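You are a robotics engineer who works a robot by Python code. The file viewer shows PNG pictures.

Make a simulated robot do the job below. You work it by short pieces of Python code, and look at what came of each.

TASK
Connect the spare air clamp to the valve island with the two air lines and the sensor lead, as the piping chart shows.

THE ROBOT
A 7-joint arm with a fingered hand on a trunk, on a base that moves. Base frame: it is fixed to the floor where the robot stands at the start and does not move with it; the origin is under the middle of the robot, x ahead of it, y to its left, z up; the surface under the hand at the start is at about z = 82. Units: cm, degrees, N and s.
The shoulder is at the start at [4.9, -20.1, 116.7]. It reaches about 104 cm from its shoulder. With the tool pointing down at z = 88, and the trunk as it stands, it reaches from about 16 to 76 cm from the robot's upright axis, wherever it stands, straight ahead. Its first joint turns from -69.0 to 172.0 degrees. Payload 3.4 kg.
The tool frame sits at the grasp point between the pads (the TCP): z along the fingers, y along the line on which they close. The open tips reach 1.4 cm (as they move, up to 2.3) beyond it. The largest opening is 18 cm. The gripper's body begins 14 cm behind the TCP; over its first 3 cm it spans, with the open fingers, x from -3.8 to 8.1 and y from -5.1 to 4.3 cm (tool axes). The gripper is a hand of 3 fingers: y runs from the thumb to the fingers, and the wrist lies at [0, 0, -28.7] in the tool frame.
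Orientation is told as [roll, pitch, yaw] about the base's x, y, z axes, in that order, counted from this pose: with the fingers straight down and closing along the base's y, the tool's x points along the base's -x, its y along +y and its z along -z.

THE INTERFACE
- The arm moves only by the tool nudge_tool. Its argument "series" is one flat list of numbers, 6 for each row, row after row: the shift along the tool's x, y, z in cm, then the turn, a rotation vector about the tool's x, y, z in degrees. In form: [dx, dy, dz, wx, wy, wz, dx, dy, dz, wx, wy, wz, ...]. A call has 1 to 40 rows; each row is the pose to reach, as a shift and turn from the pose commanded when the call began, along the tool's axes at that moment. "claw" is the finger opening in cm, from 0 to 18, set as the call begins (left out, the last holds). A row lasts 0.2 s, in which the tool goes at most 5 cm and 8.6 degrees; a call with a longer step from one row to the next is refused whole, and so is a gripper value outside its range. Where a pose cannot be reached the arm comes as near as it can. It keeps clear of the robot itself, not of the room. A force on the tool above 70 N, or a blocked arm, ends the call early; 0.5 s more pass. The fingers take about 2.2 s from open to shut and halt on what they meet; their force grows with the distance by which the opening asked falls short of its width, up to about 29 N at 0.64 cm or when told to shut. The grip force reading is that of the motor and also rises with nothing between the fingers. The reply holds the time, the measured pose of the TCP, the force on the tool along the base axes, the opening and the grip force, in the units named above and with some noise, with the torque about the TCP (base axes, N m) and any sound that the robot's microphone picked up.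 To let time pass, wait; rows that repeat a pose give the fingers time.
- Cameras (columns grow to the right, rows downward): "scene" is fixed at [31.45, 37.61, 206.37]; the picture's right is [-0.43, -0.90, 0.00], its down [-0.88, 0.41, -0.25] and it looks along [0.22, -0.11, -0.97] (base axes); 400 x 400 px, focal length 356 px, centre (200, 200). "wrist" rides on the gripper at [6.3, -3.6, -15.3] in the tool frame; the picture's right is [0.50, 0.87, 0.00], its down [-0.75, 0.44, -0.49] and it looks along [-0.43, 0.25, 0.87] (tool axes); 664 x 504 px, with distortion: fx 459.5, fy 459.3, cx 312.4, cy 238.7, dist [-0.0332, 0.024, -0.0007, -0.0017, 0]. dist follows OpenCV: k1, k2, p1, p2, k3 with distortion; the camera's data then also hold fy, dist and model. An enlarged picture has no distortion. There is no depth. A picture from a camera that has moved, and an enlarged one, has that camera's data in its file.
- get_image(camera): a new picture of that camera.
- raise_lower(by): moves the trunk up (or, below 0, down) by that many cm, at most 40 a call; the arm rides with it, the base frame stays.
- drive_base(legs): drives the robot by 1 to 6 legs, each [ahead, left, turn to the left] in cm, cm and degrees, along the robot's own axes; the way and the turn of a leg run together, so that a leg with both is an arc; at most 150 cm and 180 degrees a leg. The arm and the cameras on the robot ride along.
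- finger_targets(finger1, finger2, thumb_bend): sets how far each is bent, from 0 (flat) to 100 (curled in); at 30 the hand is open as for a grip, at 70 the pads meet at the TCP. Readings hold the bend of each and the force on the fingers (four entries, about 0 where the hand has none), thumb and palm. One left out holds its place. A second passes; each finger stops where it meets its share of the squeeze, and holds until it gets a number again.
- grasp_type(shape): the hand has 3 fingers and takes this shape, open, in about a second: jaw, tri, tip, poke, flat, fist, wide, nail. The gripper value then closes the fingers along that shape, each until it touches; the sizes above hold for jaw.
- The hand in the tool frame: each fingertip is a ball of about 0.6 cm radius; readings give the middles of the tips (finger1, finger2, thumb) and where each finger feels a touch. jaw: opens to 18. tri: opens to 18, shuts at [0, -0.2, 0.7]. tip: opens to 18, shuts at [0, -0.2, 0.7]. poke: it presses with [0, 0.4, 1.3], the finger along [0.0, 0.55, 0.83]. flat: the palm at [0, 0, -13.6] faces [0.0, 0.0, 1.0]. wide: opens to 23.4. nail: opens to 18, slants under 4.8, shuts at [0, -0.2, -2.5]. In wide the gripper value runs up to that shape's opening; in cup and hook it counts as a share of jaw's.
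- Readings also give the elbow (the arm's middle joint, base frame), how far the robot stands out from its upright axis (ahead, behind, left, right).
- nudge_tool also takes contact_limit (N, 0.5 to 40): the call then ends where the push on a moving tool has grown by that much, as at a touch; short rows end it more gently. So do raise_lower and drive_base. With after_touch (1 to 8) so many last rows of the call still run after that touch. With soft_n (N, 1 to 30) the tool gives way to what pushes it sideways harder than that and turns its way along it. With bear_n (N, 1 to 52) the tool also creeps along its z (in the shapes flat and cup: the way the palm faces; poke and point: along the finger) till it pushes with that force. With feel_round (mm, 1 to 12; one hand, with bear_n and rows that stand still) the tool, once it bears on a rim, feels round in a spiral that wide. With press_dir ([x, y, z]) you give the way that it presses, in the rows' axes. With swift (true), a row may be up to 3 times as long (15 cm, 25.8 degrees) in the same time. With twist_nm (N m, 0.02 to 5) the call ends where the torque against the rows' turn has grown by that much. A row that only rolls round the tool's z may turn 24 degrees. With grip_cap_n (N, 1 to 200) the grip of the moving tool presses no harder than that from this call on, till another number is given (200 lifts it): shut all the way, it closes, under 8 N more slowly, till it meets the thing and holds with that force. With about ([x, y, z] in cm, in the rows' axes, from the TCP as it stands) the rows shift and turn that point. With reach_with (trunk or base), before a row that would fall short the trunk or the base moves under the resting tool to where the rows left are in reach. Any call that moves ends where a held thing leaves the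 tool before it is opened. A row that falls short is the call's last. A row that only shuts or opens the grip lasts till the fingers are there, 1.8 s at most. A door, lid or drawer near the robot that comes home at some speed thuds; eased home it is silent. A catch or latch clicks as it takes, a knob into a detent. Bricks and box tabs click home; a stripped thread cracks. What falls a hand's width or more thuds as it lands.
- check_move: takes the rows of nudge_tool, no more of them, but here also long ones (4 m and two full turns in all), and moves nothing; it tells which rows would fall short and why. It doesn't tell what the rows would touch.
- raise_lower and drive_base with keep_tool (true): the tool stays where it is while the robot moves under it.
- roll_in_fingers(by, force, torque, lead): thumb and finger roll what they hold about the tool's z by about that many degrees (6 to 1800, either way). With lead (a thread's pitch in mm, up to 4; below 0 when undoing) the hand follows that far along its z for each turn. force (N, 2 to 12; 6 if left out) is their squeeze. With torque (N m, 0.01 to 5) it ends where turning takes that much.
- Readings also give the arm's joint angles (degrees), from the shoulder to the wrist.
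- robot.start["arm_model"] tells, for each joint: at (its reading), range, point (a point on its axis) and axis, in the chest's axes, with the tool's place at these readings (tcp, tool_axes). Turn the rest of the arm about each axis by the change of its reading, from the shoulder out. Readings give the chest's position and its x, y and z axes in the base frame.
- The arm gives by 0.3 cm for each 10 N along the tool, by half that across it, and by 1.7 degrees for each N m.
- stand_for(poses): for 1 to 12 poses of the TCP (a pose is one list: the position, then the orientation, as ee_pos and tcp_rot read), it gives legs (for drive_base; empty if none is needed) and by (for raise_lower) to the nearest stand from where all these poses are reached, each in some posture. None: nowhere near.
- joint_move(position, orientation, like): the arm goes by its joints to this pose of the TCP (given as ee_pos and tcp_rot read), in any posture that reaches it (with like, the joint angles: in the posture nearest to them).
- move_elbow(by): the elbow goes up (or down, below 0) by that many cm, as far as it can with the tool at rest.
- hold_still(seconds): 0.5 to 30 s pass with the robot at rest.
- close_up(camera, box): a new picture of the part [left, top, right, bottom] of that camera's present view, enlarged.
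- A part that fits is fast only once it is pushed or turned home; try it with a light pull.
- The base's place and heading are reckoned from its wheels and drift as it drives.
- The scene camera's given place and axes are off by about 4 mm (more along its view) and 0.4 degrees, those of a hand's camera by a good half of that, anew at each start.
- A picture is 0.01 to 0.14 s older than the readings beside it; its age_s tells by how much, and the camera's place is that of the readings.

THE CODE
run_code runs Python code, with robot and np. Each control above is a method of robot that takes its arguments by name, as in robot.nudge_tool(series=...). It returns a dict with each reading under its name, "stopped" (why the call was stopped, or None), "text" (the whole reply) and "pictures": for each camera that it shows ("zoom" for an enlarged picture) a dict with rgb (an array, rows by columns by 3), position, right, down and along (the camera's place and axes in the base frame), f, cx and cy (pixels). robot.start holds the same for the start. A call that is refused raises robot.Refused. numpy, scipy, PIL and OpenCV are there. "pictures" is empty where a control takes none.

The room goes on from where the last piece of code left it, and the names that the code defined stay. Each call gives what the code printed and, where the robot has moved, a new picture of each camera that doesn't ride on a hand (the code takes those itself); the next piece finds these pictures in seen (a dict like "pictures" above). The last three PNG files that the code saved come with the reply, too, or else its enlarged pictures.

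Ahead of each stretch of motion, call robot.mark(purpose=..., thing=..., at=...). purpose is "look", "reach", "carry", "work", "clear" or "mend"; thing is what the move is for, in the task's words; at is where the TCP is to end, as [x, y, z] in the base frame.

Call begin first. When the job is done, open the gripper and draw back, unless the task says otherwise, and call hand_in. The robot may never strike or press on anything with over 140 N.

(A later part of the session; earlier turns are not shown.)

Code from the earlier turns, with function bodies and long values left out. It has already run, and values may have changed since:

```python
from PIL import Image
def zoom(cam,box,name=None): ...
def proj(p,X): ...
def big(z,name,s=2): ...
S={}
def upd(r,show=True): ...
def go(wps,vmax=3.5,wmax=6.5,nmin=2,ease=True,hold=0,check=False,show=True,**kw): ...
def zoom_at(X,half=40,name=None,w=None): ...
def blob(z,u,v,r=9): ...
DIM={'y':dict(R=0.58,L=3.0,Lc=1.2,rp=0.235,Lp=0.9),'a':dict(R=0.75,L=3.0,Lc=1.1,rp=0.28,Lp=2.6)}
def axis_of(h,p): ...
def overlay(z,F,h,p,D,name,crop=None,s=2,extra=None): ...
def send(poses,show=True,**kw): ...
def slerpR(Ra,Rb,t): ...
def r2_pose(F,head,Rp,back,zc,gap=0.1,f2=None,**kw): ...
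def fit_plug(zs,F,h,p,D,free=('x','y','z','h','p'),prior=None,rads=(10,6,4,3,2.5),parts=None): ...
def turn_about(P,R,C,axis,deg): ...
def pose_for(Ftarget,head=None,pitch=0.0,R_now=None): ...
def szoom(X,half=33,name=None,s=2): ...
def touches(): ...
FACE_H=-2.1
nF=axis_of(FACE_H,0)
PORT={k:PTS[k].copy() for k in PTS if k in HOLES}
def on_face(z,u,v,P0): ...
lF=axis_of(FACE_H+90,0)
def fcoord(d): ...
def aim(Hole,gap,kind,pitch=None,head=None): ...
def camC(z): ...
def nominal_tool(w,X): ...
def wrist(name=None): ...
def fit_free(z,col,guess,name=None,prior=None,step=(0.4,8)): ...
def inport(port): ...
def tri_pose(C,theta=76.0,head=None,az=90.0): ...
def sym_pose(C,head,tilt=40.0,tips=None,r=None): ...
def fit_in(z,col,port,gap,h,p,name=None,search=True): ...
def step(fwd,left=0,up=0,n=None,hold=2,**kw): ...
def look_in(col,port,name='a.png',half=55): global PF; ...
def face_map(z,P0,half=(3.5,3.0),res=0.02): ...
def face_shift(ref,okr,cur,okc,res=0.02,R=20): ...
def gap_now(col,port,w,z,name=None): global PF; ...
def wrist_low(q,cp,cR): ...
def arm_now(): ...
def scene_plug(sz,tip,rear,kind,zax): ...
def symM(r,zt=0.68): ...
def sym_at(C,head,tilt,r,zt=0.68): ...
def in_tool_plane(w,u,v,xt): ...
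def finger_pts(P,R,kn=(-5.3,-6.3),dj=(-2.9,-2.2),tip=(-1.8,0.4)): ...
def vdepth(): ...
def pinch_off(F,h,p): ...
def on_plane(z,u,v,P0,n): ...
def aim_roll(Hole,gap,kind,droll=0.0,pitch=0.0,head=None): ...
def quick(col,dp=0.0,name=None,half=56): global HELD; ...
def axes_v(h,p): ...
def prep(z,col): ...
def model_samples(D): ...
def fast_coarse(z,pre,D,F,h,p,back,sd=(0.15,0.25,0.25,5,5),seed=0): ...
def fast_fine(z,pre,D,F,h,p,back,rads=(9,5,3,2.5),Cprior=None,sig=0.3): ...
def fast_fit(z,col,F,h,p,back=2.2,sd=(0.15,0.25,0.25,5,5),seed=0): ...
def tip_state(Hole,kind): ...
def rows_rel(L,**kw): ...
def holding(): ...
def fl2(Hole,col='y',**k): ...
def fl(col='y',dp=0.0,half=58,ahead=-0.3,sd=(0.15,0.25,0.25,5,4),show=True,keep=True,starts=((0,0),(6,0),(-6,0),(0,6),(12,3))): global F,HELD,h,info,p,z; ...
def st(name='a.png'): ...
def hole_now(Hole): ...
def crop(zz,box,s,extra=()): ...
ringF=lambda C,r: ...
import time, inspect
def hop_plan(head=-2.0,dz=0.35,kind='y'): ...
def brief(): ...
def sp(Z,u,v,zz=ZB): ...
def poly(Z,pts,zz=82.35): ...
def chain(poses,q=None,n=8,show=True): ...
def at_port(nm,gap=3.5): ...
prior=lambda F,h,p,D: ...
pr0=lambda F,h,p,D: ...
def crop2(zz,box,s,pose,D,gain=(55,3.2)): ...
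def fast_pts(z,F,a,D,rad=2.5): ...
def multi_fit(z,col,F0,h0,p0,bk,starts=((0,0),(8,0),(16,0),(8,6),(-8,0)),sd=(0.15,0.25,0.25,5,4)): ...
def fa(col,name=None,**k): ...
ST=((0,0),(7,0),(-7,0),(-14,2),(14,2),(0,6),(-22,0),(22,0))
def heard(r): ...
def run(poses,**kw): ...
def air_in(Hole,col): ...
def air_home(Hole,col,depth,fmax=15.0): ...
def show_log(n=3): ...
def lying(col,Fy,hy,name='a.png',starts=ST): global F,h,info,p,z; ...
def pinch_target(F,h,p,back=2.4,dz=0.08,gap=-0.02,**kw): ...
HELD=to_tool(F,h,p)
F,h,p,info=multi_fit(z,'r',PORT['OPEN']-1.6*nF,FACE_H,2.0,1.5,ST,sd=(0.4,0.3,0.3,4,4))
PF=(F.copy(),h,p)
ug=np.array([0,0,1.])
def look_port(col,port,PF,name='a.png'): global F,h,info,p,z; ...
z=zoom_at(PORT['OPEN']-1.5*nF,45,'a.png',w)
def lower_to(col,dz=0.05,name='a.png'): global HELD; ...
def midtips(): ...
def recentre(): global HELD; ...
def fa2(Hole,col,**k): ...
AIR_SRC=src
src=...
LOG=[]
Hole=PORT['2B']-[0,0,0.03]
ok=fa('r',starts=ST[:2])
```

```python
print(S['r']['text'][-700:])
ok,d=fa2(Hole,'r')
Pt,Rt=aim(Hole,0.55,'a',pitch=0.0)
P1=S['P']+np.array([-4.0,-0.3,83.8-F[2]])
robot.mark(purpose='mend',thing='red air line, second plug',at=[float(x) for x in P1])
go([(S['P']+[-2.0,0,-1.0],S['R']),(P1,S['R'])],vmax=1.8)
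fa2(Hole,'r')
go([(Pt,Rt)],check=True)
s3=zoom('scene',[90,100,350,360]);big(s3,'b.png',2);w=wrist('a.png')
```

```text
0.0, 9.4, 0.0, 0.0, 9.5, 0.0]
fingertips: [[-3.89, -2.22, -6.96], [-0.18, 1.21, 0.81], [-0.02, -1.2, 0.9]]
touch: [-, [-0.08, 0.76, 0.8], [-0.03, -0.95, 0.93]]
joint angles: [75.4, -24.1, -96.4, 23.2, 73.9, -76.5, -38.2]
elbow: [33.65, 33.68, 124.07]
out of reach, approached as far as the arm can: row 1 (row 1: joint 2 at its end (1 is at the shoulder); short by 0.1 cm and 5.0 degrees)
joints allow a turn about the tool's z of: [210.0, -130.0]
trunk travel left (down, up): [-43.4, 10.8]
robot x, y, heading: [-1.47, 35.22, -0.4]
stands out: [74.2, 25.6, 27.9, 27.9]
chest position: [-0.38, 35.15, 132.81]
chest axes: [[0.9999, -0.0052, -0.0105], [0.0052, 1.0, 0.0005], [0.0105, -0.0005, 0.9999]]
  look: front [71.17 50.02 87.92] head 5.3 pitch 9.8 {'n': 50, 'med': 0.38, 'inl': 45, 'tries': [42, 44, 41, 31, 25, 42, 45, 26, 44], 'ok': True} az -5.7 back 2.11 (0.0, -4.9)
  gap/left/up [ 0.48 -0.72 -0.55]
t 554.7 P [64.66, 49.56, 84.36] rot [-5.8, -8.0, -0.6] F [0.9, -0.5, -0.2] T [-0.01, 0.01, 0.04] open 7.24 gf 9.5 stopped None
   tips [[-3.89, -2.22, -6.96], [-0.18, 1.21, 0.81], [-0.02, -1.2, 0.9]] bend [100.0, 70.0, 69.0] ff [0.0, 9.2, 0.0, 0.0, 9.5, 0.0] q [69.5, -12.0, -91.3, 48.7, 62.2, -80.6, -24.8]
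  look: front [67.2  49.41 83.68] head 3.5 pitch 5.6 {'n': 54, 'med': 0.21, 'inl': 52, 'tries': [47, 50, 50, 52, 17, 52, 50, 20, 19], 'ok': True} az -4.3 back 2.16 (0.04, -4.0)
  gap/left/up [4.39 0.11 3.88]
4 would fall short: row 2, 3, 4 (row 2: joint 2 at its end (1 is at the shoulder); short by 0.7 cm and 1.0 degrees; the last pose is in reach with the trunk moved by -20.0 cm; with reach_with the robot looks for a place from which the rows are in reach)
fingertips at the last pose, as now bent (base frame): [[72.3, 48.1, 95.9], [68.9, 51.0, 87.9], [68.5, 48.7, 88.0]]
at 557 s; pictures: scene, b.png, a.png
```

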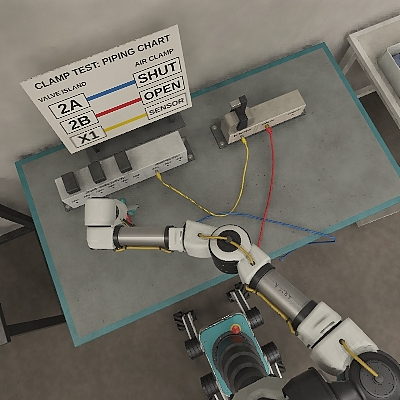

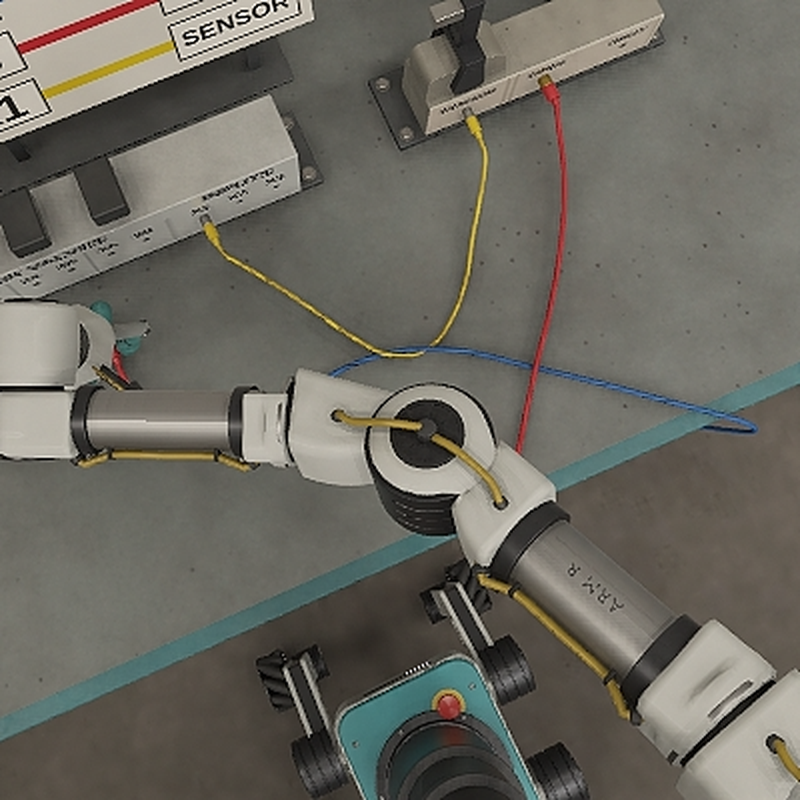

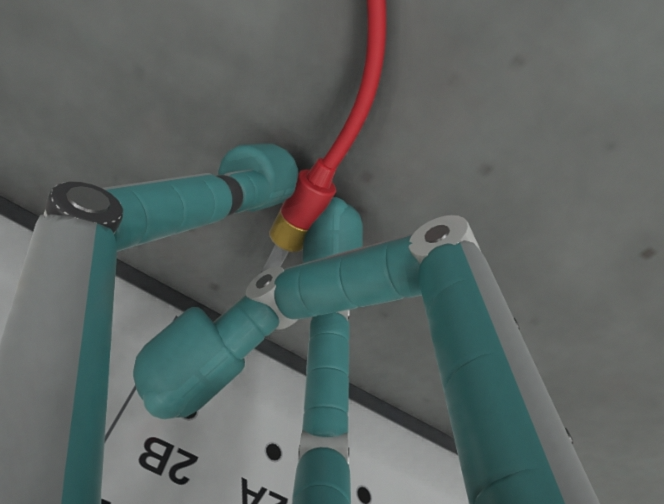

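```python
w0=wrist();obs0={k:on_face(w0,*blob(w0,*proj(w0,PORT[k])[0],12),PORT[k]) for k in ('2A','1B')};print(obs0)
robot.mark(purpose='mend',thing='red air line, stand for the valve ports',at=[float(x) for x in S['P']])
r=upd(robot.drive_base(legs=[[0,16,0]],keep_tool=True));print(r['text'][-420:])
ok,d=fa2(Hole,'r')
w=wrist('a.png');print({k:on_face(w,*blob(w,*proj(w,PORT[k])[0],12),PORT[k]) for k in ('2A','1B')})
s3=zoom('scene',[90,100,350,360]);big(s3,'b.png',2)
```

```text
{'2A': array([74.69, 53.54, 87.67]), '1B': array([74.87, 58.36, 87.66])}
t 562.9 P [64.65, 49.04, 84.35] rot [-5.8, -8.0, -0.6] F [0.6, 0.5, -0.2] T [0.01, 0.03, 0.04] open 7.24 gf 9.2 stopped None
   tips [[-3.89, -2.22, -6.96], [-0.18, 1.21, 0.81], [-0.02, -1.2, 0.9]] bend [100.0, 70.0, 69.0] ff [0.0, 9.4, 0.0, 0.0, 9.2, 0.0] q [68.0, 13.4, -88.8, 76.6, 59.5, -83.1, -23.3]
1, 0.81], [-0.02, -1.2, 0.9]]
touch: [-, [-0.19, 0.67, 0.79], [0.06, -0.8, 0.9]]
joint angles: [68.0, 13.4, -88.8, 76.6, 59.5, -83.1, -23.3]
elbow: [36.22, 24.68, 118.09]
trunk travel left (down, up): [-43.4, 10.9]
robot x, y, heading: [-1.12, 50.71, -0.2]
stands out: [70.2, 25.7, 25.7, 33.1]
chest position: [-0.32, 50.61, 132.79]
chest axes: [[0.9999, -0.007, -0.0106], [0.007, 1.0, 0.002], [0.0105, -0.0021, 0.9999]]
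  look: front [66.97 48.97 83.54] head 3.6 pitch 2.1 {'n': 58, 'med': 0.22, 'inl': 53, 'tries': [33, 53, 52, 49, 31, 43, 49, 12, 50], 'ok': True} az -5.1 back 2.21 (0.09, -3.4)
  gap/left/up [4.6  0.54 4.18]
{'2A': array([74.69, 53.41, 87.62]), '1B': array([74.86, 58.26, 87.58])}
at 563 s; pictures: scene, a.png, b.png
```

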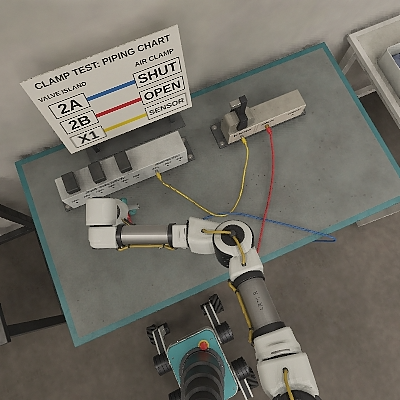

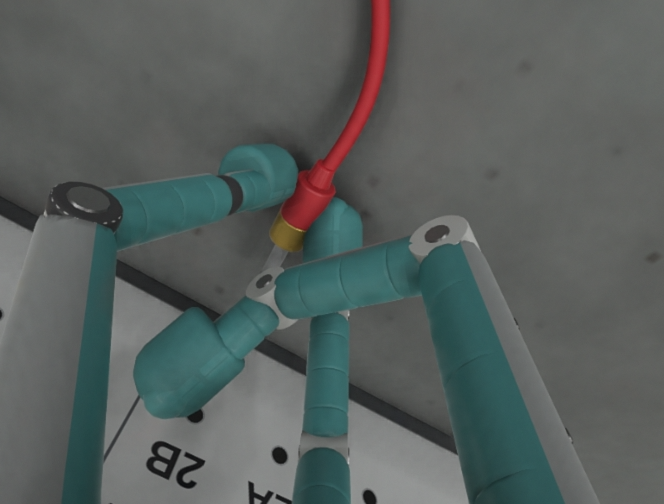

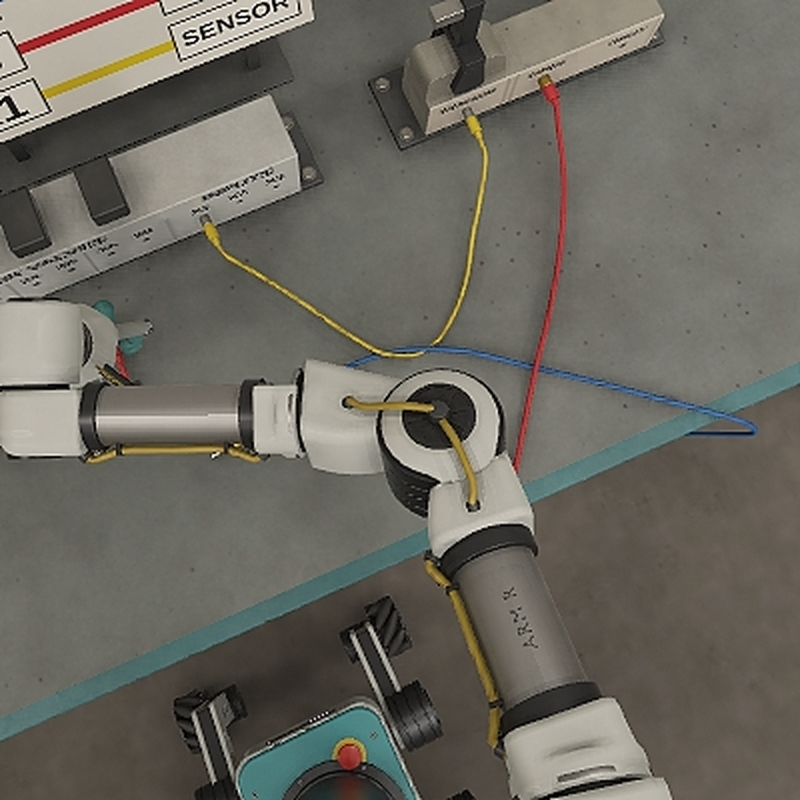

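```python
fa2(Hole,'r');F0,h0=F.copy(),h
robot.mark(purpose='mend',thing='red air line, second plug',at=[float(x) for x in S['P']-[0,0,0.7]])
zp=(F-2.2*axis_of(h,p))[2]
rows_rel([(0,0,(82.78-zp)*t) for t in (0.4,0.8,1.0)],contact_limit=2.0);touches()
r=upd(robot.finger_targets(finger1=100,finger2=66,thumb_bend=60.5));touches()
w=wrist('a.png')
F0[2]=82.7
Fy,hy,ok=lying('r',F0,h0+8,'b.png',starts=ST)
```

```text
look: front [66.98 48.97 83.52] head 3.4 pitch 1.9 {'n': 58, 'med': 0.25, 'inl': 52, 'tries': [50, 52, 52, 50, 21, 52, 50, 22, 35], 'ok': True} az -4.8 back 2.23 (0.1, -3.4)
  gap/left/up [4.58 0.56 4.21]
  t 563.8 F [-0.6, -0.2, -0.7] None ff 9.3 9.3 tips [[-0.18, 1.21, 0.81], [-0.02, -1.2, 0.9]] None []
   touch 1 tip [65.01 50.18 82.96] d [ 0.   -0.53  0.08]
   touch 2 tip [64.8  47.77 83.09] d [-0.04  0.29 -0.04]
t 565.0 P [64.7, 49.03, 83.81] rot [-5.8, -8.1, -0.9] F [-0.2, 0.0, -0.3] T [0.01, -0.04, 0.0] open 7.14 gf 0.0 stopped None
   tips [[-3.89, -2.22, -6.96], [-1.14, 0.81, 0.72], [-0.01, -2.96, 0.79]] bend [100.0, 66.0, 60.0] ff [0.0, 0.1, 0.0, 0.1, 0.0, 0.0] q [67.6, 13.0, -89.1, 75.8, 59.2, -82.6, -23.5]
lying [68.1  49.51 82.46] 41.3 -4.2 {'n': 56, 'med': 0.05, 'inl': 52, 'tries': [10, 22, 18, 28, 17, 26, 22, 13, 52]} tips [-1.53  1.5   0.42 -4.91 -0.52  0.33]
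at 565 s; pictures: scene, a.png, b.png
```

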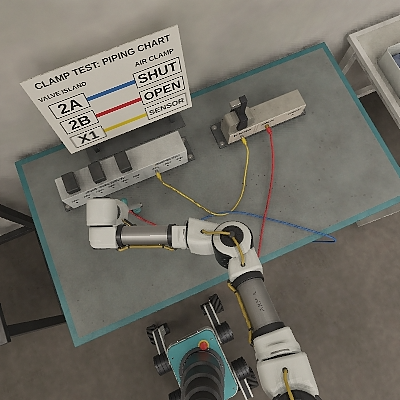

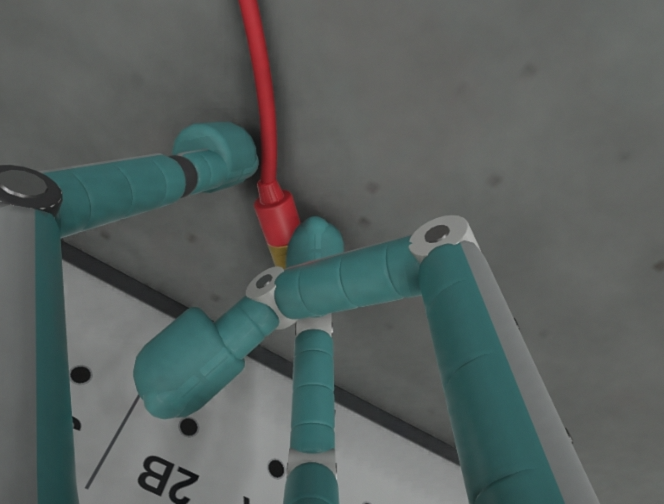

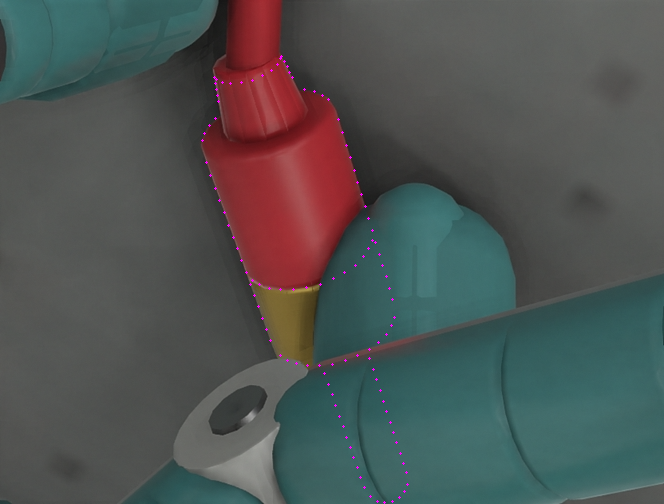

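```python
KW=dict(tilt=27.0,az=19.0,roll=0.0)
Fy=Fy+[-0.1,-0.1,0.2]
Pg,Rg=r2_pose(Fy,hy,0.79,2.35,82.9,gap=0.1,f2=(-0.78,0.46,0.8),**KW)
robot.mark(purpose='reach',thing='red air line, second plug',at=[float(x) for x in Pg])
go([(S['P']+[-0.1,0.25,1.6],S['R']),(0.5*(S['P']+Pg)+[0,0,2.5],slerpR(S['R'],Rg,0.5)),(Pg+[0,0,2.1],Rg)],vmax=1.2,wmax=7.5,grip_cap_n=16)
r=upd(robot.finger_targets(finger1=100,finger2=69.5,thumb_bend=60.5))
Fy,hy,ok=lying('r',Fy,hy)
if ok: r=lower_to('r',dz=0.15,name='b.png')
```

```text
t 568.6 P [64.95, 48.11, 85.56] rot [-9.4, -25.5, 62.5] F [0.4, 0.0, 0.4] T [0.0, -0.03, -0.01] open 7.08 gf 0.1 stopped None
   tips [[-3.89, -2.22, -6.96], [-1.29, 0.81, 0.83], [0.05, -2.86, 0.74]] bend [100.0, 66.0, 60.0] ff [0.0, 0.0, 0.0, 0.0, 0.0, 0.1] q [67.9, 33.5, -94.5, 96.6, 54.6, -51.9, -77.9]
t 569.5 P [64.93, 48.1, 85.55] rot [-9.5, -25.6, 62.4] F [-0.4, -0.4, 0.5] T [0.0, 0.03, 0.0] open 7.08 gf 0.1 stopped None
   tips [[-3.89, -2.22, -6.96], [-0.71, 0.53, 0.81], [0.05, -2.86, 0.74]] bend [100.0, 69.0, 60.0] ff [0.0, 0.1, 0.0, 0.0, 0.0, 0.0] q [67.9, 33.5, -94.5, 96.6, 54.6, -51.9, -77.8]
lying [67.98 49.83 82.72] 41.5 -0.7 {'n': 106, 'med': 0.35, 'inl': 98, 'tries': [24, 98]} tips [-2.74  1.3   2.24 -2.44 -2.15  2.49]
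  t 571.3 F [0.2, -0.6, 0.8] None ff 0.0 0.0 tips [[-0.71, 0.53, 0.81], [0.05, -2.86, 0.74]]  []
  look: front [68.16 49.89 82.64] head 42.3 pitch -1.1 {'n': 96, 'med': 0.39, 'inl': 89, 'tries': [89], 'ok': True} az 17.9 back 2.20 (0.26, -4.0)
    tips [-2.32  1.45  0.16 -2.07 -2.01  0.4 ] span 3.47 pin tip [70.13 51.68 82.59]
at 571 s; pictures: scene, a.png, b.png
```

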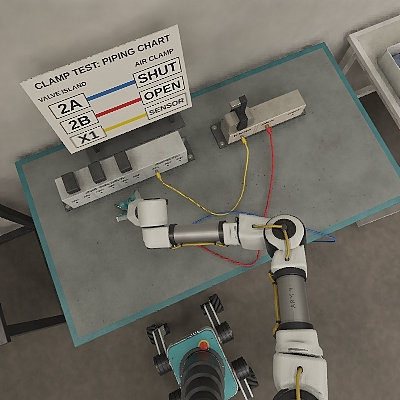

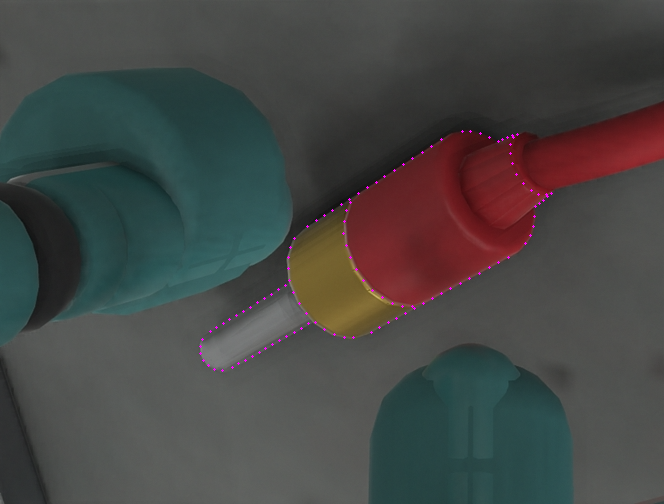

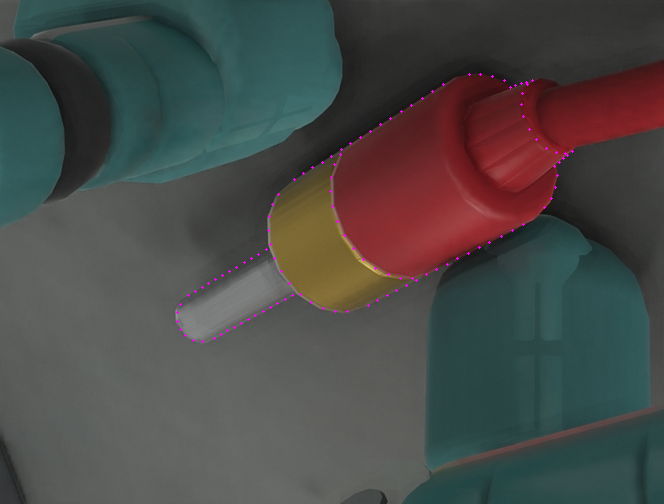

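```python
def level_close(col,roll,dz=0.0):
    C2=S['P']+S['R']@np.array(S['r']['fingertips'][1]);P_,R_=turn_about(S['P'],S['R'],C2,axis_of(h,0),roll)
    if abs(roll)>0.5 or abs(dz)>0.04: run([(P_+[0,0,dz],R_)]);wrist()
    r=upd(robot.finger_targets(finger1=100,finger2=70.4,thumb_bend=69.5)); print(r.get('mean force'));touches()
    recentre();return fa(col,'a.png',starts=ST)
F0,h0,p0=F.copy(),h,p
ok=level_close('r',2.5,-0.02)
robot.mark(purpose='carry',thing='red air line, second plug to 2B',at=[68.0,49.5,88.3])
if holding() and S['r']['ft_force'][2]<3.0:
    rows_rel([(0,0,0.15),(0,0,0.35),(0,0,0.55),(0,0,0.65)]);touches();recentre();fa('r','b.png',starts=ST);print(HELD)
```

```text
t 571.9 F [0.0, 0.1, 0.8] None ff 0.1 0.1 tips [[-0.71, 0.53, 0.81], [0.05, -2.86, 0.74]]  []
t 573.1 P [65.23, 48.22, 83.38] rot [-7.0, -26.4, 61.4] F [0.4, 0.4, -0.2] T [0.0, 0.0, 0.02] open 7.16 gf 9.3 stopped None
   tips [[-3.89, -2.22, -6.96], [-0.82, 0.89, 0.86], [-0.03, -1.29, 0.78]] bend [100.0, 68.0, 68.0] ff [0.0, 9.0, 0.0, 0.0, 9.1, 0.1] q [66.3, 32.5, -94.3, 93.1, 56.9, -48.9, -80.4]
[0.19, 0.06, 0.1]
   touch 1 tip [65.1  49.61 82.88] d [ 0.14 -0.38 -0.08]
   touch 2 tip [66.58 47.83 82.84] d [-0.19  0.29 -0.02]
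  look: front [67.6  50.07 82.62] head 36.2 pitch -1.1 {'n': 80, 'med': 0.32, 'inl': 69, 'tries': [63, 65, 65, 66, 67, 69], 'ok': True} az 24.8 back 2.26 (0.14, 1.0)
    tips [-2.33  1.1   0.16 -2.19 -1.22  0.12] span 2.32 pin tip [69.75 51.65 82.57]
  t 574.2 F [0.0, 0.0, 1.0] None ff 9.2 9.2 tips [[-0.82, 0.89, 0.86], [0.04, -1.16, 0.8]] None []
   touch 1 tip [65.09 49.72 83.51] d [ 0.21 -0.26  0.06]
   touch 2 tip [66.43 47.95 83.4 ] d [-0.11  0.37  0.04]
  look: front [67.59 50.07 83.28] head 35.9 pitch -1.0 {'n': 78, 'med': 0.07, 'inl': 68, 'tries': [68], 'ok': True} az 25.1 back 2.32 (0.13, 2.6)
    tips [-2.34  1.07  0.18 -2.29 -1.15  0.07] span 2.22 pin tip [69.75 51.64 83.23]
(array([-2.2 , -0.95,  2.03]), array([-0.8 , -0.37,  0.47]))
at 574 s; pictures: scene, a.png, b.png
```

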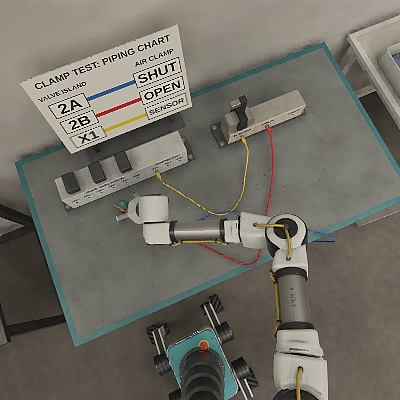

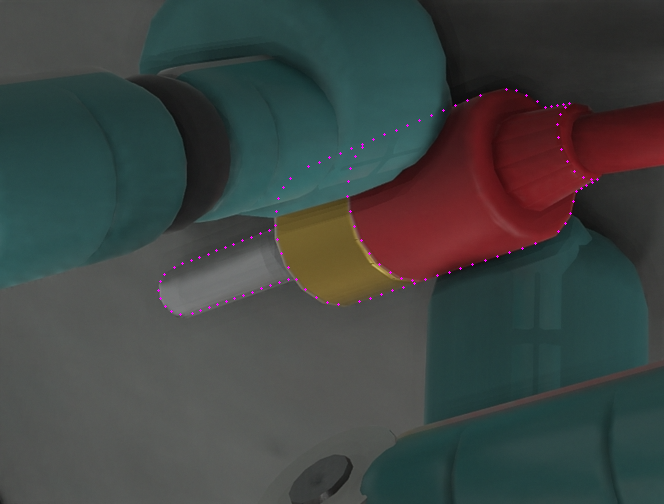

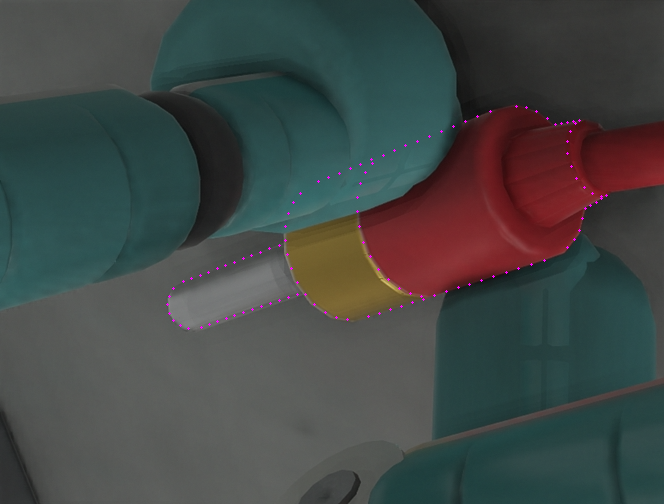

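```python
ST2=((10,0),(18,0),(26,0),(4,0),(32,2),(0,0),(-8,0))
P1,R1=pose_for(np.array([69.2,48.3,83.5]),head=-14.0,pitch=-1.0)
go([(P1,R1)],vmax=1.2,wmax=7);touches()
recentre();fa('r','a.png',starts=ST2);w=wrist('b.png');print(S['r']['ft_torque'])
for k in ('2B','2A','3A'):
    try: print(k,on_face(w,*blob(w,*proj(w,PORT[k])[0],13),PORT[k]),proj(w,PORT[k])[0])
    except Exception as e: print(k,e)
```

```text
t 576.5 P [66.2, 49.04, 84.39] rot [-7.0, -26.5, 11.8] F [0.3, -0.2, 0.1] T [-0.02, -0.01, 0.04] open 7.2 gf 9.4 stopped None
   tips [[-3.89, -2.22, -6.96], [-0.78, 1.06, 0.85], [-0.03, -1.34, 0.77]] bend [100.0, 68.0, 68.0] ff [0.1, 9.3, 0.0, 0.0, 9.5, 0.0] q [60.0, 21.3, -88.7, 90.8, 33.9, -75.1, -23.4]
   touch 1 tip [67.11 50.2  83.87] d [-0.13 -0.5   0.01]
   touch 2 tip [66.78 47.71 83.87] d [ 0.08  0.44 -0.07]
  look: front [69.28 48.87 83.42] head -1.8 pitch -1.1 {'n': 75, 'med': 0.45, 'inl': 64, 'tries': [20, 64], 'ok': True} az 11.8 back 2.27 (0.21, 0.1)
    tips [-2.15  1.25  0.21 -2.4  -1.25  0.21] span 2.52 pin tip [71.95 48.78 83.37]
[-0.02, -0.01, 0.04]
2B [74.51 48.57 87.71] [191.31 344.26]
2A [74.69 53.39 87.75] [262.85 389.36]
3A [74.37 44.85 88.1 ] [ 97.6  284.74]
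at 577 s; pictures: scene, a.png, b.png
```

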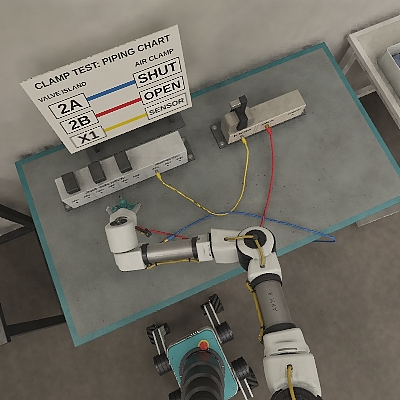

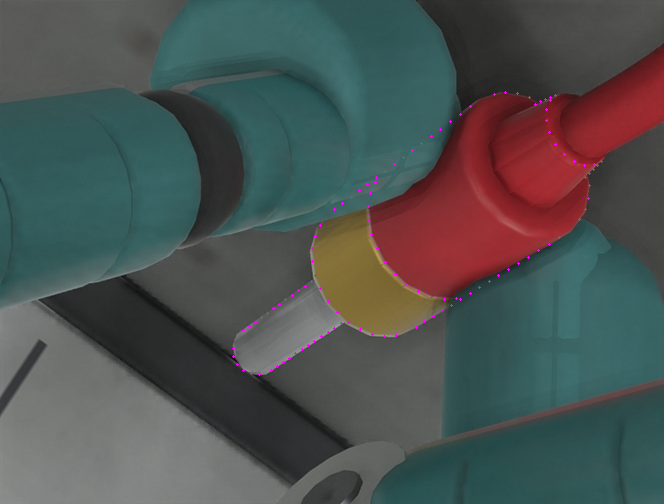

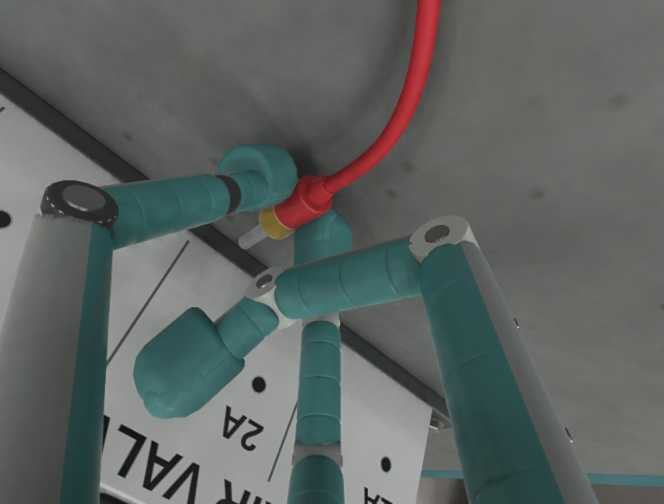

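```python
AIR_SRC2=AIR_SRC.replace("r=run([aim(Hole+[0,0,0.02*max(0,-g)],g,'a',pitch=0.0) for g in (0.28,0.0,-0.25,-0.5,-0.85,-1.25,-1.7,-2.1)],contact_limit=9)",
"L=[aim(Hole+[0,0,0.02*max(0,-g)],g,'a',pitch=0.0) for g in (0.28,0.0,-0.25,-0.5,-0.85,-1.25,-1.7,-2.1)];n=int(np.degrees(Rot.from_matrix(S['R'].T@L[0][1]).magnitude())//5)+1\n        r=run([(S['P']+(L[0][0]-S['P'])*i/n,slerpR(S['R'],L[0][1],i/n)) for i in range(1,n)]+L,contact_limit=9)")
assert AIR_SRC2!=AIR_SRC;exec(AIR_SRC2)
for k in ('1A','1B','2A','2B','3A','3B'): PORT[k]=PORT[k]+[0,-0.32,-0.05]
LOG=[];THING='red air line plug into 2B';Hole=PORT['2B'].copy()
recentre();ok=fa('r',starts=ST[:3])
if ok and -0.15<pinch_off(F,h,p)[0]<0.36:
    Pt,Rt=aim(Hole,1.1,'a',pitch=-1.5)
    robot.mark(purpose='carry',thing='red air line, second plug to 2B',at=[float(x) for x in Pt])
    go([(Pt,Rt)],vmax=1.6,wmax=6.5)
    dep,Hole=air_in(Hole,'r');print('depth',dep)
    if dep is not None and dep>0.8:
        robot.mark(purpose='clear',thing='red air line plug in 2B',at=[float(x) for x in S['P']-0.3*nF])
        rows_rel([(-0.3,0,0)],grip_cap_n=5);r=upd(robot.finger_targets(finger1=100,finger2=63,thumb_bend=61))
    show_log(2)
else: overlay(z,F,h,p,DIM['a'],'a.png',s=1)
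w=wrist('c.png')
```

```text
look: front [69.29 48.87 83.41] head -1.8 pitch -1.0 {'n': 75, 'med': 0.46, 'inl': 64, 'tries': [60, 58, 64], 'ok': True} az 11.8 back 2.28 (0.21, 0.1)
    tips [-2.15  1.25  0.22 -2.4  -1.25  0.21] span 2.52 pin tip [71.96 48.78 83.37]
t 578.1 P [67.58, 49.53, 88.85] rot [-6.9, -25.8, 11.0] F [-0.1, -0.3, -0.1] T [0.01, 0.0, 0.03] open 7.2 gf 9.1 stopped None
   tips [[-3.89, -2.22, -6.96], [-0.78, 1.06, 0.85], [-0.03, -1.34, 0.77]] bend [100.0, 68.0, 68.0] ff [0.0, 9.3, 0.0, 0.1, 9.6, 0.0] q [63.5, 20.4, -86.0, 91.6, 38.2, -79.3, -25.0]
  look: front [70.47 49.18 88.08] head -2.5 pitch 3.0 {'n': 76, 'med': 0.47, 'inl': 69, 'tries': [69], 'ok': True} az 11.8 back 2.32 (0.27, -0.5)
  gap/left/up [ 1.1   0.18 -0.43]
  hole seen [74.54 49.08 87.74]
  t 579.3 F [-0.5, 0.5, 0.2] None ff 9.2 9.7 tips [[-0.78, 1.06, 0.85], [-0.03, -1.34, 0.77]]  []
  look: front [71.02 49.31 87.76] head -1.3 pitch 1.5 {'n': 80, 'med': 0.43, 'inl': 67, 'tries': [67, 65, 63, 65, 56, 63, 67, 62, 24], 'ok': True} az 11.2 back 2.33 (0.29, -0.3)
  gap/left/up [ 0.56 -0.14 -0.09]
  t 581.6 F [-5.6, -0.1, -0.5] None ff 9.5 10.4 tips [[-0.49, 1.05, 0.62], [-0.03, -1.34, 0.77]]  []
  look: front [73.26 49.2  87.89] head -2.4 pitch 3.1 {'n': 61, 'med': 0.47, 'inl': 56, 'tries': [53, 50, 51, 49, 49, 50, 54, 56, 49], 'ok': True} az 11.4 back 2.28 (0.37, 2.1)
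  gap/left/up [-1.69 -0.07 -0.29]
depth 1.68713977257583
  t 582.3 F [-0.6, 0.1, -0.5] None ff 2.5 3.1 tips [[-0.68, 1.08, 0.83], [-0.06, -1.3, 0.87]] None []
t 583.7 P [70.34, 49.25, 88.59] rot [-5.8, -21.3, 10.4] F [-0.7, 0.5, -0.9] T [0.01, 0.02, 0.0] open 7.07 gf 0.1 stopped None
   tips [[-3.89, -2.22, -6.96], [-1.82, 1.03, 0.82], [-0.05, -2.52, 0.72]] bend [100.0, 63.0, 62.0] ff [0.0, 0.0, 0.0, 0.0, 0.0, 0.0] q [66.3, 16.7, -84.9, 81.5, 46.2, -77.5, -31.5]
at 584 s; pictures: scene, a.png, b.png, c.png
```

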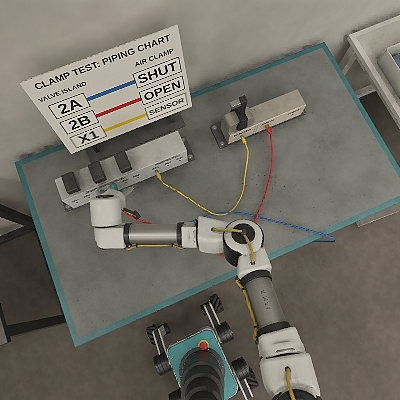

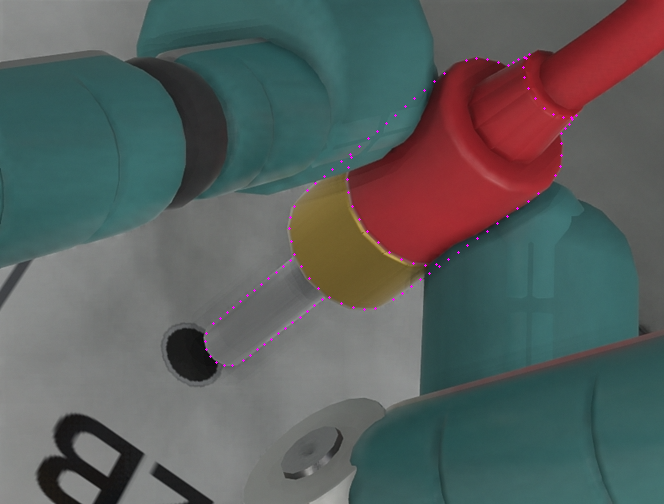

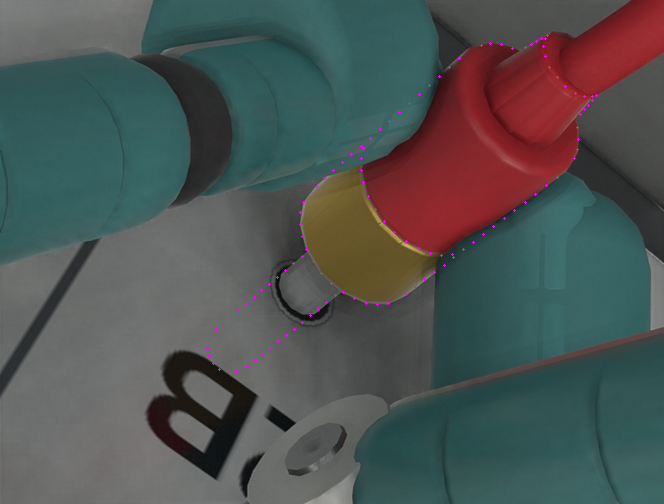

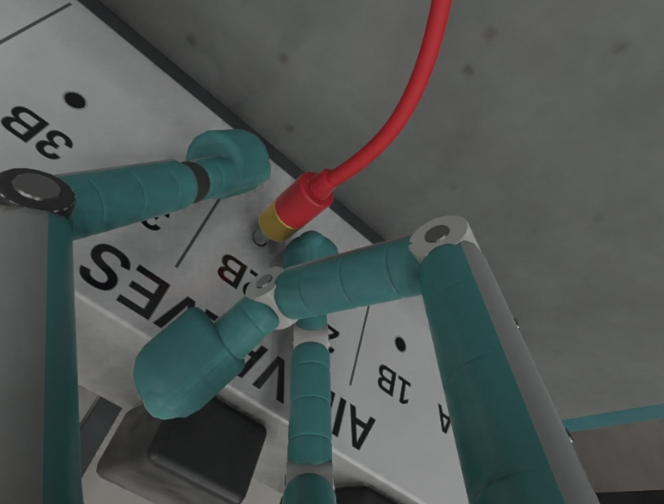

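```python
def to_tripod(col,port,az,theta=74.0,thing=''):
    global PF,F,h,p,info,z,ug
    w=wrist();z=zoom_at(PORT[port]-2.6*nF,65,None,w)
    F,h,p,info=multi_fit(z,col,PORT[port]-1.3*nF,FACE_H,2.0,1.5,ST,sd=(0.4,0.3,0.3,4,4));print(fcoord(F-PORT[port]),h,p,info)
    PF=(F.copy(),h,p);C=F-3.75*axis_of(h,p)
    Pt,Rt=tri_pose(C,theta,az=az);a_=np.radians(az-90);ug=np.cos(a_)*np.array([0,0,1.])+np.sin(a_)*lF
    Pa=Pt+3.1*ug-0.8*nF;P1=S['P']+[-1.6,0.3*np.sin(a_),3.8]
    robot.mark(purpose='reach',thing=thing,at=[float(x) for x in Pt])
    go([(S['P']+[-0.3,0,1.6],S['R']),(P1,slerpR(S['R'],Rt,0.08))],vmax=1.6,wmax=6,grip_cap_n=13,show=False)
    wps=[(0.5*(S['P']+Pa)+[-1.0,0,1.2],slerpR(S['R'],Rt,0.5)),(Pa,Rt)]
    r=go(wps,vmax=1.6,wmax=7,check=True)
    if 'every row' not in r['text']: return None
    go(wps,vmax=1.6,wmax=7,claw=3.6);print(wrist_low(*arm_now()));w=wrist('b.png')
    return Pt,Rt
PORT['2B']=np.array([74.54,49.12,87.8])
out=to_tripod('r','2B',113.0,thing='red air line plug in 2B')
if out:
    Pt,Rt=out;go([(Pt+0.9*ug-0.45*nF,Rt),(Pt,Rt)],vmax=1.0,wmax=5,claw=2.6)
    cen=look_port('r','2B',PF);print(wrist_low(*arm_now()));w=wrist('c.png')
```

```text
[-1.13 -0.06  0.01] -1.9479204738787343 3.353790402120085 {'n': 90, 'med': 0.57, 'inl': 77, 'tries': [75, 75, 77]}
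17 every row is in reach
fingertips at the last pose, as now bent (base frame): [[61.8, 55.1, 93.1], [68.5, 51.8, 88.8], [69.6, 51.5, 92.8]]
t 589.4 P [68.18, 50.45, 90.54] rot [-72.9, 22.5, 94.5] F [0.6, 0.6, 0.1] T [0.01, 0.01, -0.04] open 3.56 gf 0.0 stopped None
   tips [[2.14, 1.21, 0.8], [-2.11, 1.23, 0.75], [-0.02, -2.55, 0.79]] bend [62.0, 62.0, 62.0] ff [0.0, 0.0, 0.0, 0.0, 0.0, 0.0] q [68.4, 17.8, -125.2, 89.8, -14.6, -80.6, -75.5]
(np.float64(87.7), array([39., 48., 93.]))
t 591.0 P [69.04, 49.39, 88.1] rot [-72.5, 21.7, 94.4] F [0.5, -0.1, 0.0] T [0.02, 0.01, 0.03] open 2.63 gf 0.1 stopped None
   tips [[1.62, 0.98, 0.74], [-1.58, 0.88, 0.68], [-0.01, -1.91, 0.74]] bend [64.0, 65.0, 64.0] ff [0.0, 0.0, 0.1, 0.0, 0.1, 0.0] q [64.6, 18.8, -122.7, 85.2, -18.0, -76.7, -75.0]
plug [-1.12  0.11 -0.03] yaw 0.2 pitch 2.3 80 0.38 tips centre [-3.69 -0.1   0.14] [-3.77 -4.19 -3.12]
(np.float64(85.3), array([40., 46., 91.]))
at 591 s; pictures: scene, b.png, a.png, c.png
```

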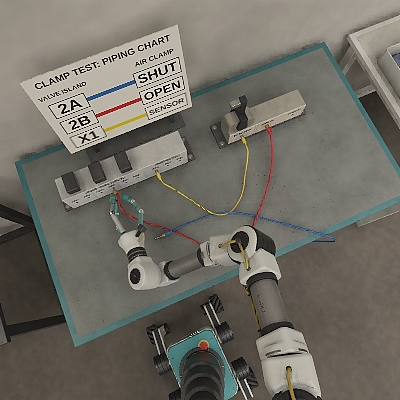

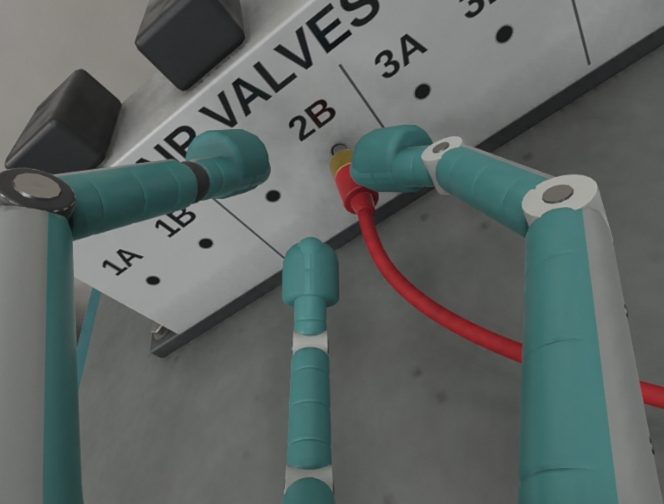

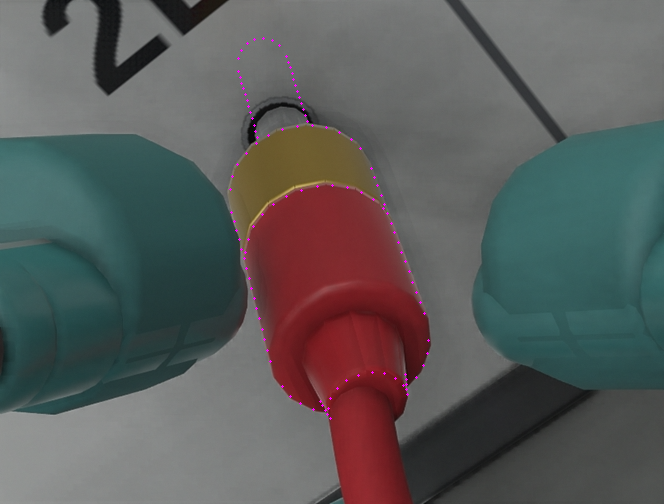

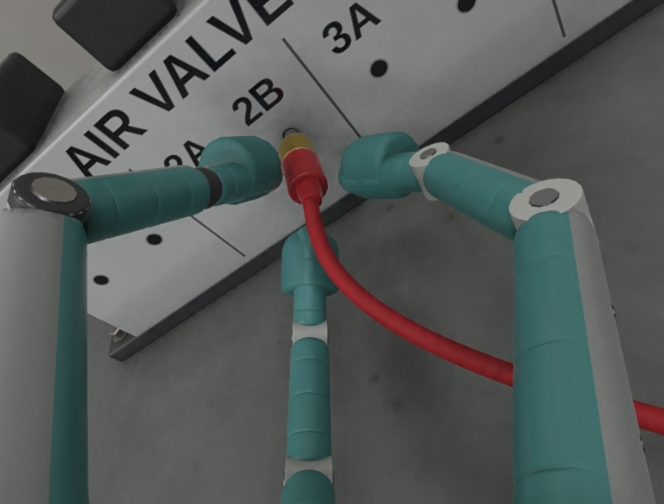

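```python
def seat(port,cen,thing,gap):
    robot.mark(purpose='work',thing=thing,at=[float(x) for x in S['P']+(gap+0.2)*nF])
    r=send([(S['P']-cen[1]*lF+(-3.9-cen[0])*nF-[0,0,cen[2]-0.1],S['R'])]*4,claw=0.1,grip_cap_n=13);touches();print(r.get('mean force'))
    if np.linalg.norm(r['mean force'][1:])<4:
        r=step(gap+1.15,0,0.0,n=int((gap+1.15)/0.18),hold=2,contact_limit=22);touches()
    w=wrist();z=zoom_at(PORT[port]-1.5*nF,45,'a.png',w);sz=szoom(PORT[port]+[-1,0,0],12,'b.png');return r
r=seat('2B',cen,'red air line plug into 2B',1.12)
```

```text
t 593.3 P [68.81, 49.54, 87.91] rot [-72.6, 21.7, 94.8] F [-1.0, 3.6, -0.2] T [0.0, -0.08, 0.02] open 0.73 gf 12.7 stopped None
   tips [[0.12, 0.47, 0.48], [-0.28, 0.0, 0.73], [0.0, -1.16, 0.62]] bend [71.0, 71.0, 67.0] ff [0.0, 0.0, 0.0, 0.0, 10.1, 0.0] q [64.4, 18.8, -122.8, 85.4, -18.3, -76.9, -74.9]
   touch 2 tip [69.72 49.96 88.77] d [ 0.56 -0.28 -0.15]
[-0.65, 1.16, 0.33]
t 596.3 P [70.35, 49.79, 87.9] rot [-72.3, 21.7, 95.2] F [-15.5, 6.0, -0.8] T [0.0, -0.04, 0.05] open 0.85 gf 4.6 stopped None
   tips [[0.09, 0.73, 0.54], [-0.27, 0.03, 0.69], [-0.02, -0.92, 0.46]] bend [71.0, 71.0, 67.0] ff [0.0, 12.5, 0.1, 0.0, 12.1, 0.1] q [64.6, 18.1, -122.2, 82.6, -17.8, -73.9, -74.9]
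   mean [-15.68, 6.84, 0.42] []
   touch 1 tip [70.98 50.01 87.58] d [-0.   -0.28  0.17]
   touch 2 tip [71.04 50.14 88.58] d [ 0.2  -0.32 -0.23]
at 596 s; pictures: scene, a.png, b.png
```

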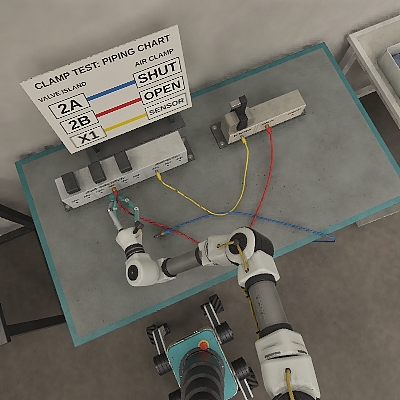

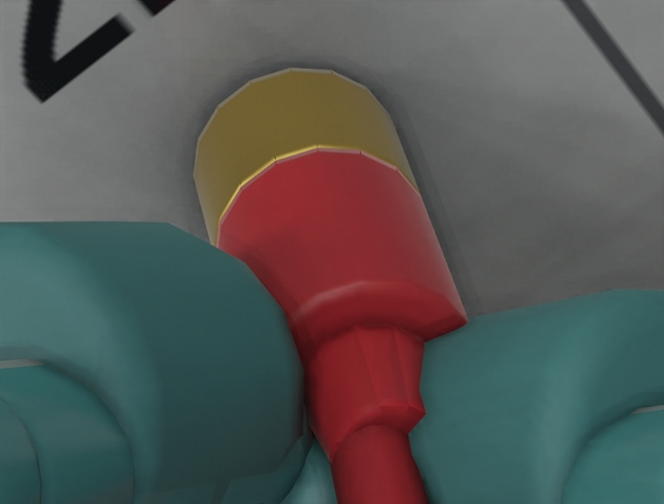

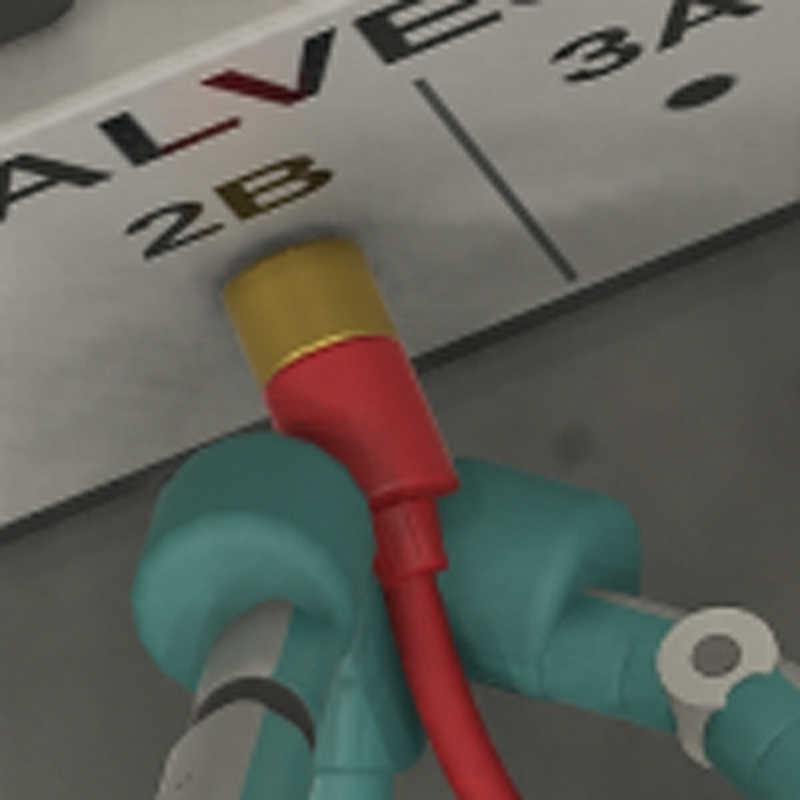

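```python
robot.mark(purpose='mend',thing='red air line plug in 2B',at=[float(x) for x in S['P']-0.6*nF])
step(-1.0,-0.2,0.05,n=3,hold=0)
send([(S['P']-0.1*nF,S['R'])]*3,claw=2.4)
PF=(PORT['2B']+0.1*lF-0.25*nF,FACE_H,1.0)
cen=look_port('r','2B',PF);sz=szoom(PORT['2B']+[-1,0,0],12,'b.png');w=wrist('c.png')
```

```text
t 597.5 P [70.04, 49.57, 87.84] rot [-72.6, 21.7, 95.0] F [0.5, 8.9, -0.8] T [-0.03, 0.0, 0.12] open 0.67 gf 8.4 stopped None
   tips [[0.03, 0.58, 0.59], [-0.37, -0.1, 0.6], [0.06, -0.98, 0.6]] bend [71.0, 71.0, 67.0] ff [0.0, 0.0, 0.1, 0.0, 9.4, 0.0] q [64.5, 18.7, -122.2, 83.6, -18.3, -74.7, -75.0]
   mean None []
t 599.4 P [69.98, 49.21, 88.05] rot [-72.6, 21.7, 94.5] F [0.1, 0.1, 0.2] T [0.01, 0.01, -0.01] open 2.39 gf 0.2 stopped None
   tips [[1.61, 0.89, 0.72], [-1.66, 1.06, 0.78], [0.02, -1.86, 0.68]] bend [65.0, 64.0, 65.0] ff [0.1, 0.1, 0.1, 0.0, 0.0, 0.0] q [64.5, 18.7, -122.1, 83.8, -18.0, -75.2, -75.2]
plug [-0.24  0.12 -0.02] yaw 0.7 pitch 0.4 71 0.21 tips centre [-3.58 -0.09 -0.17] [-3.66 -3.96 -3.11]
at 599 s; pictures: scene, a.png, b.png, c.png
```

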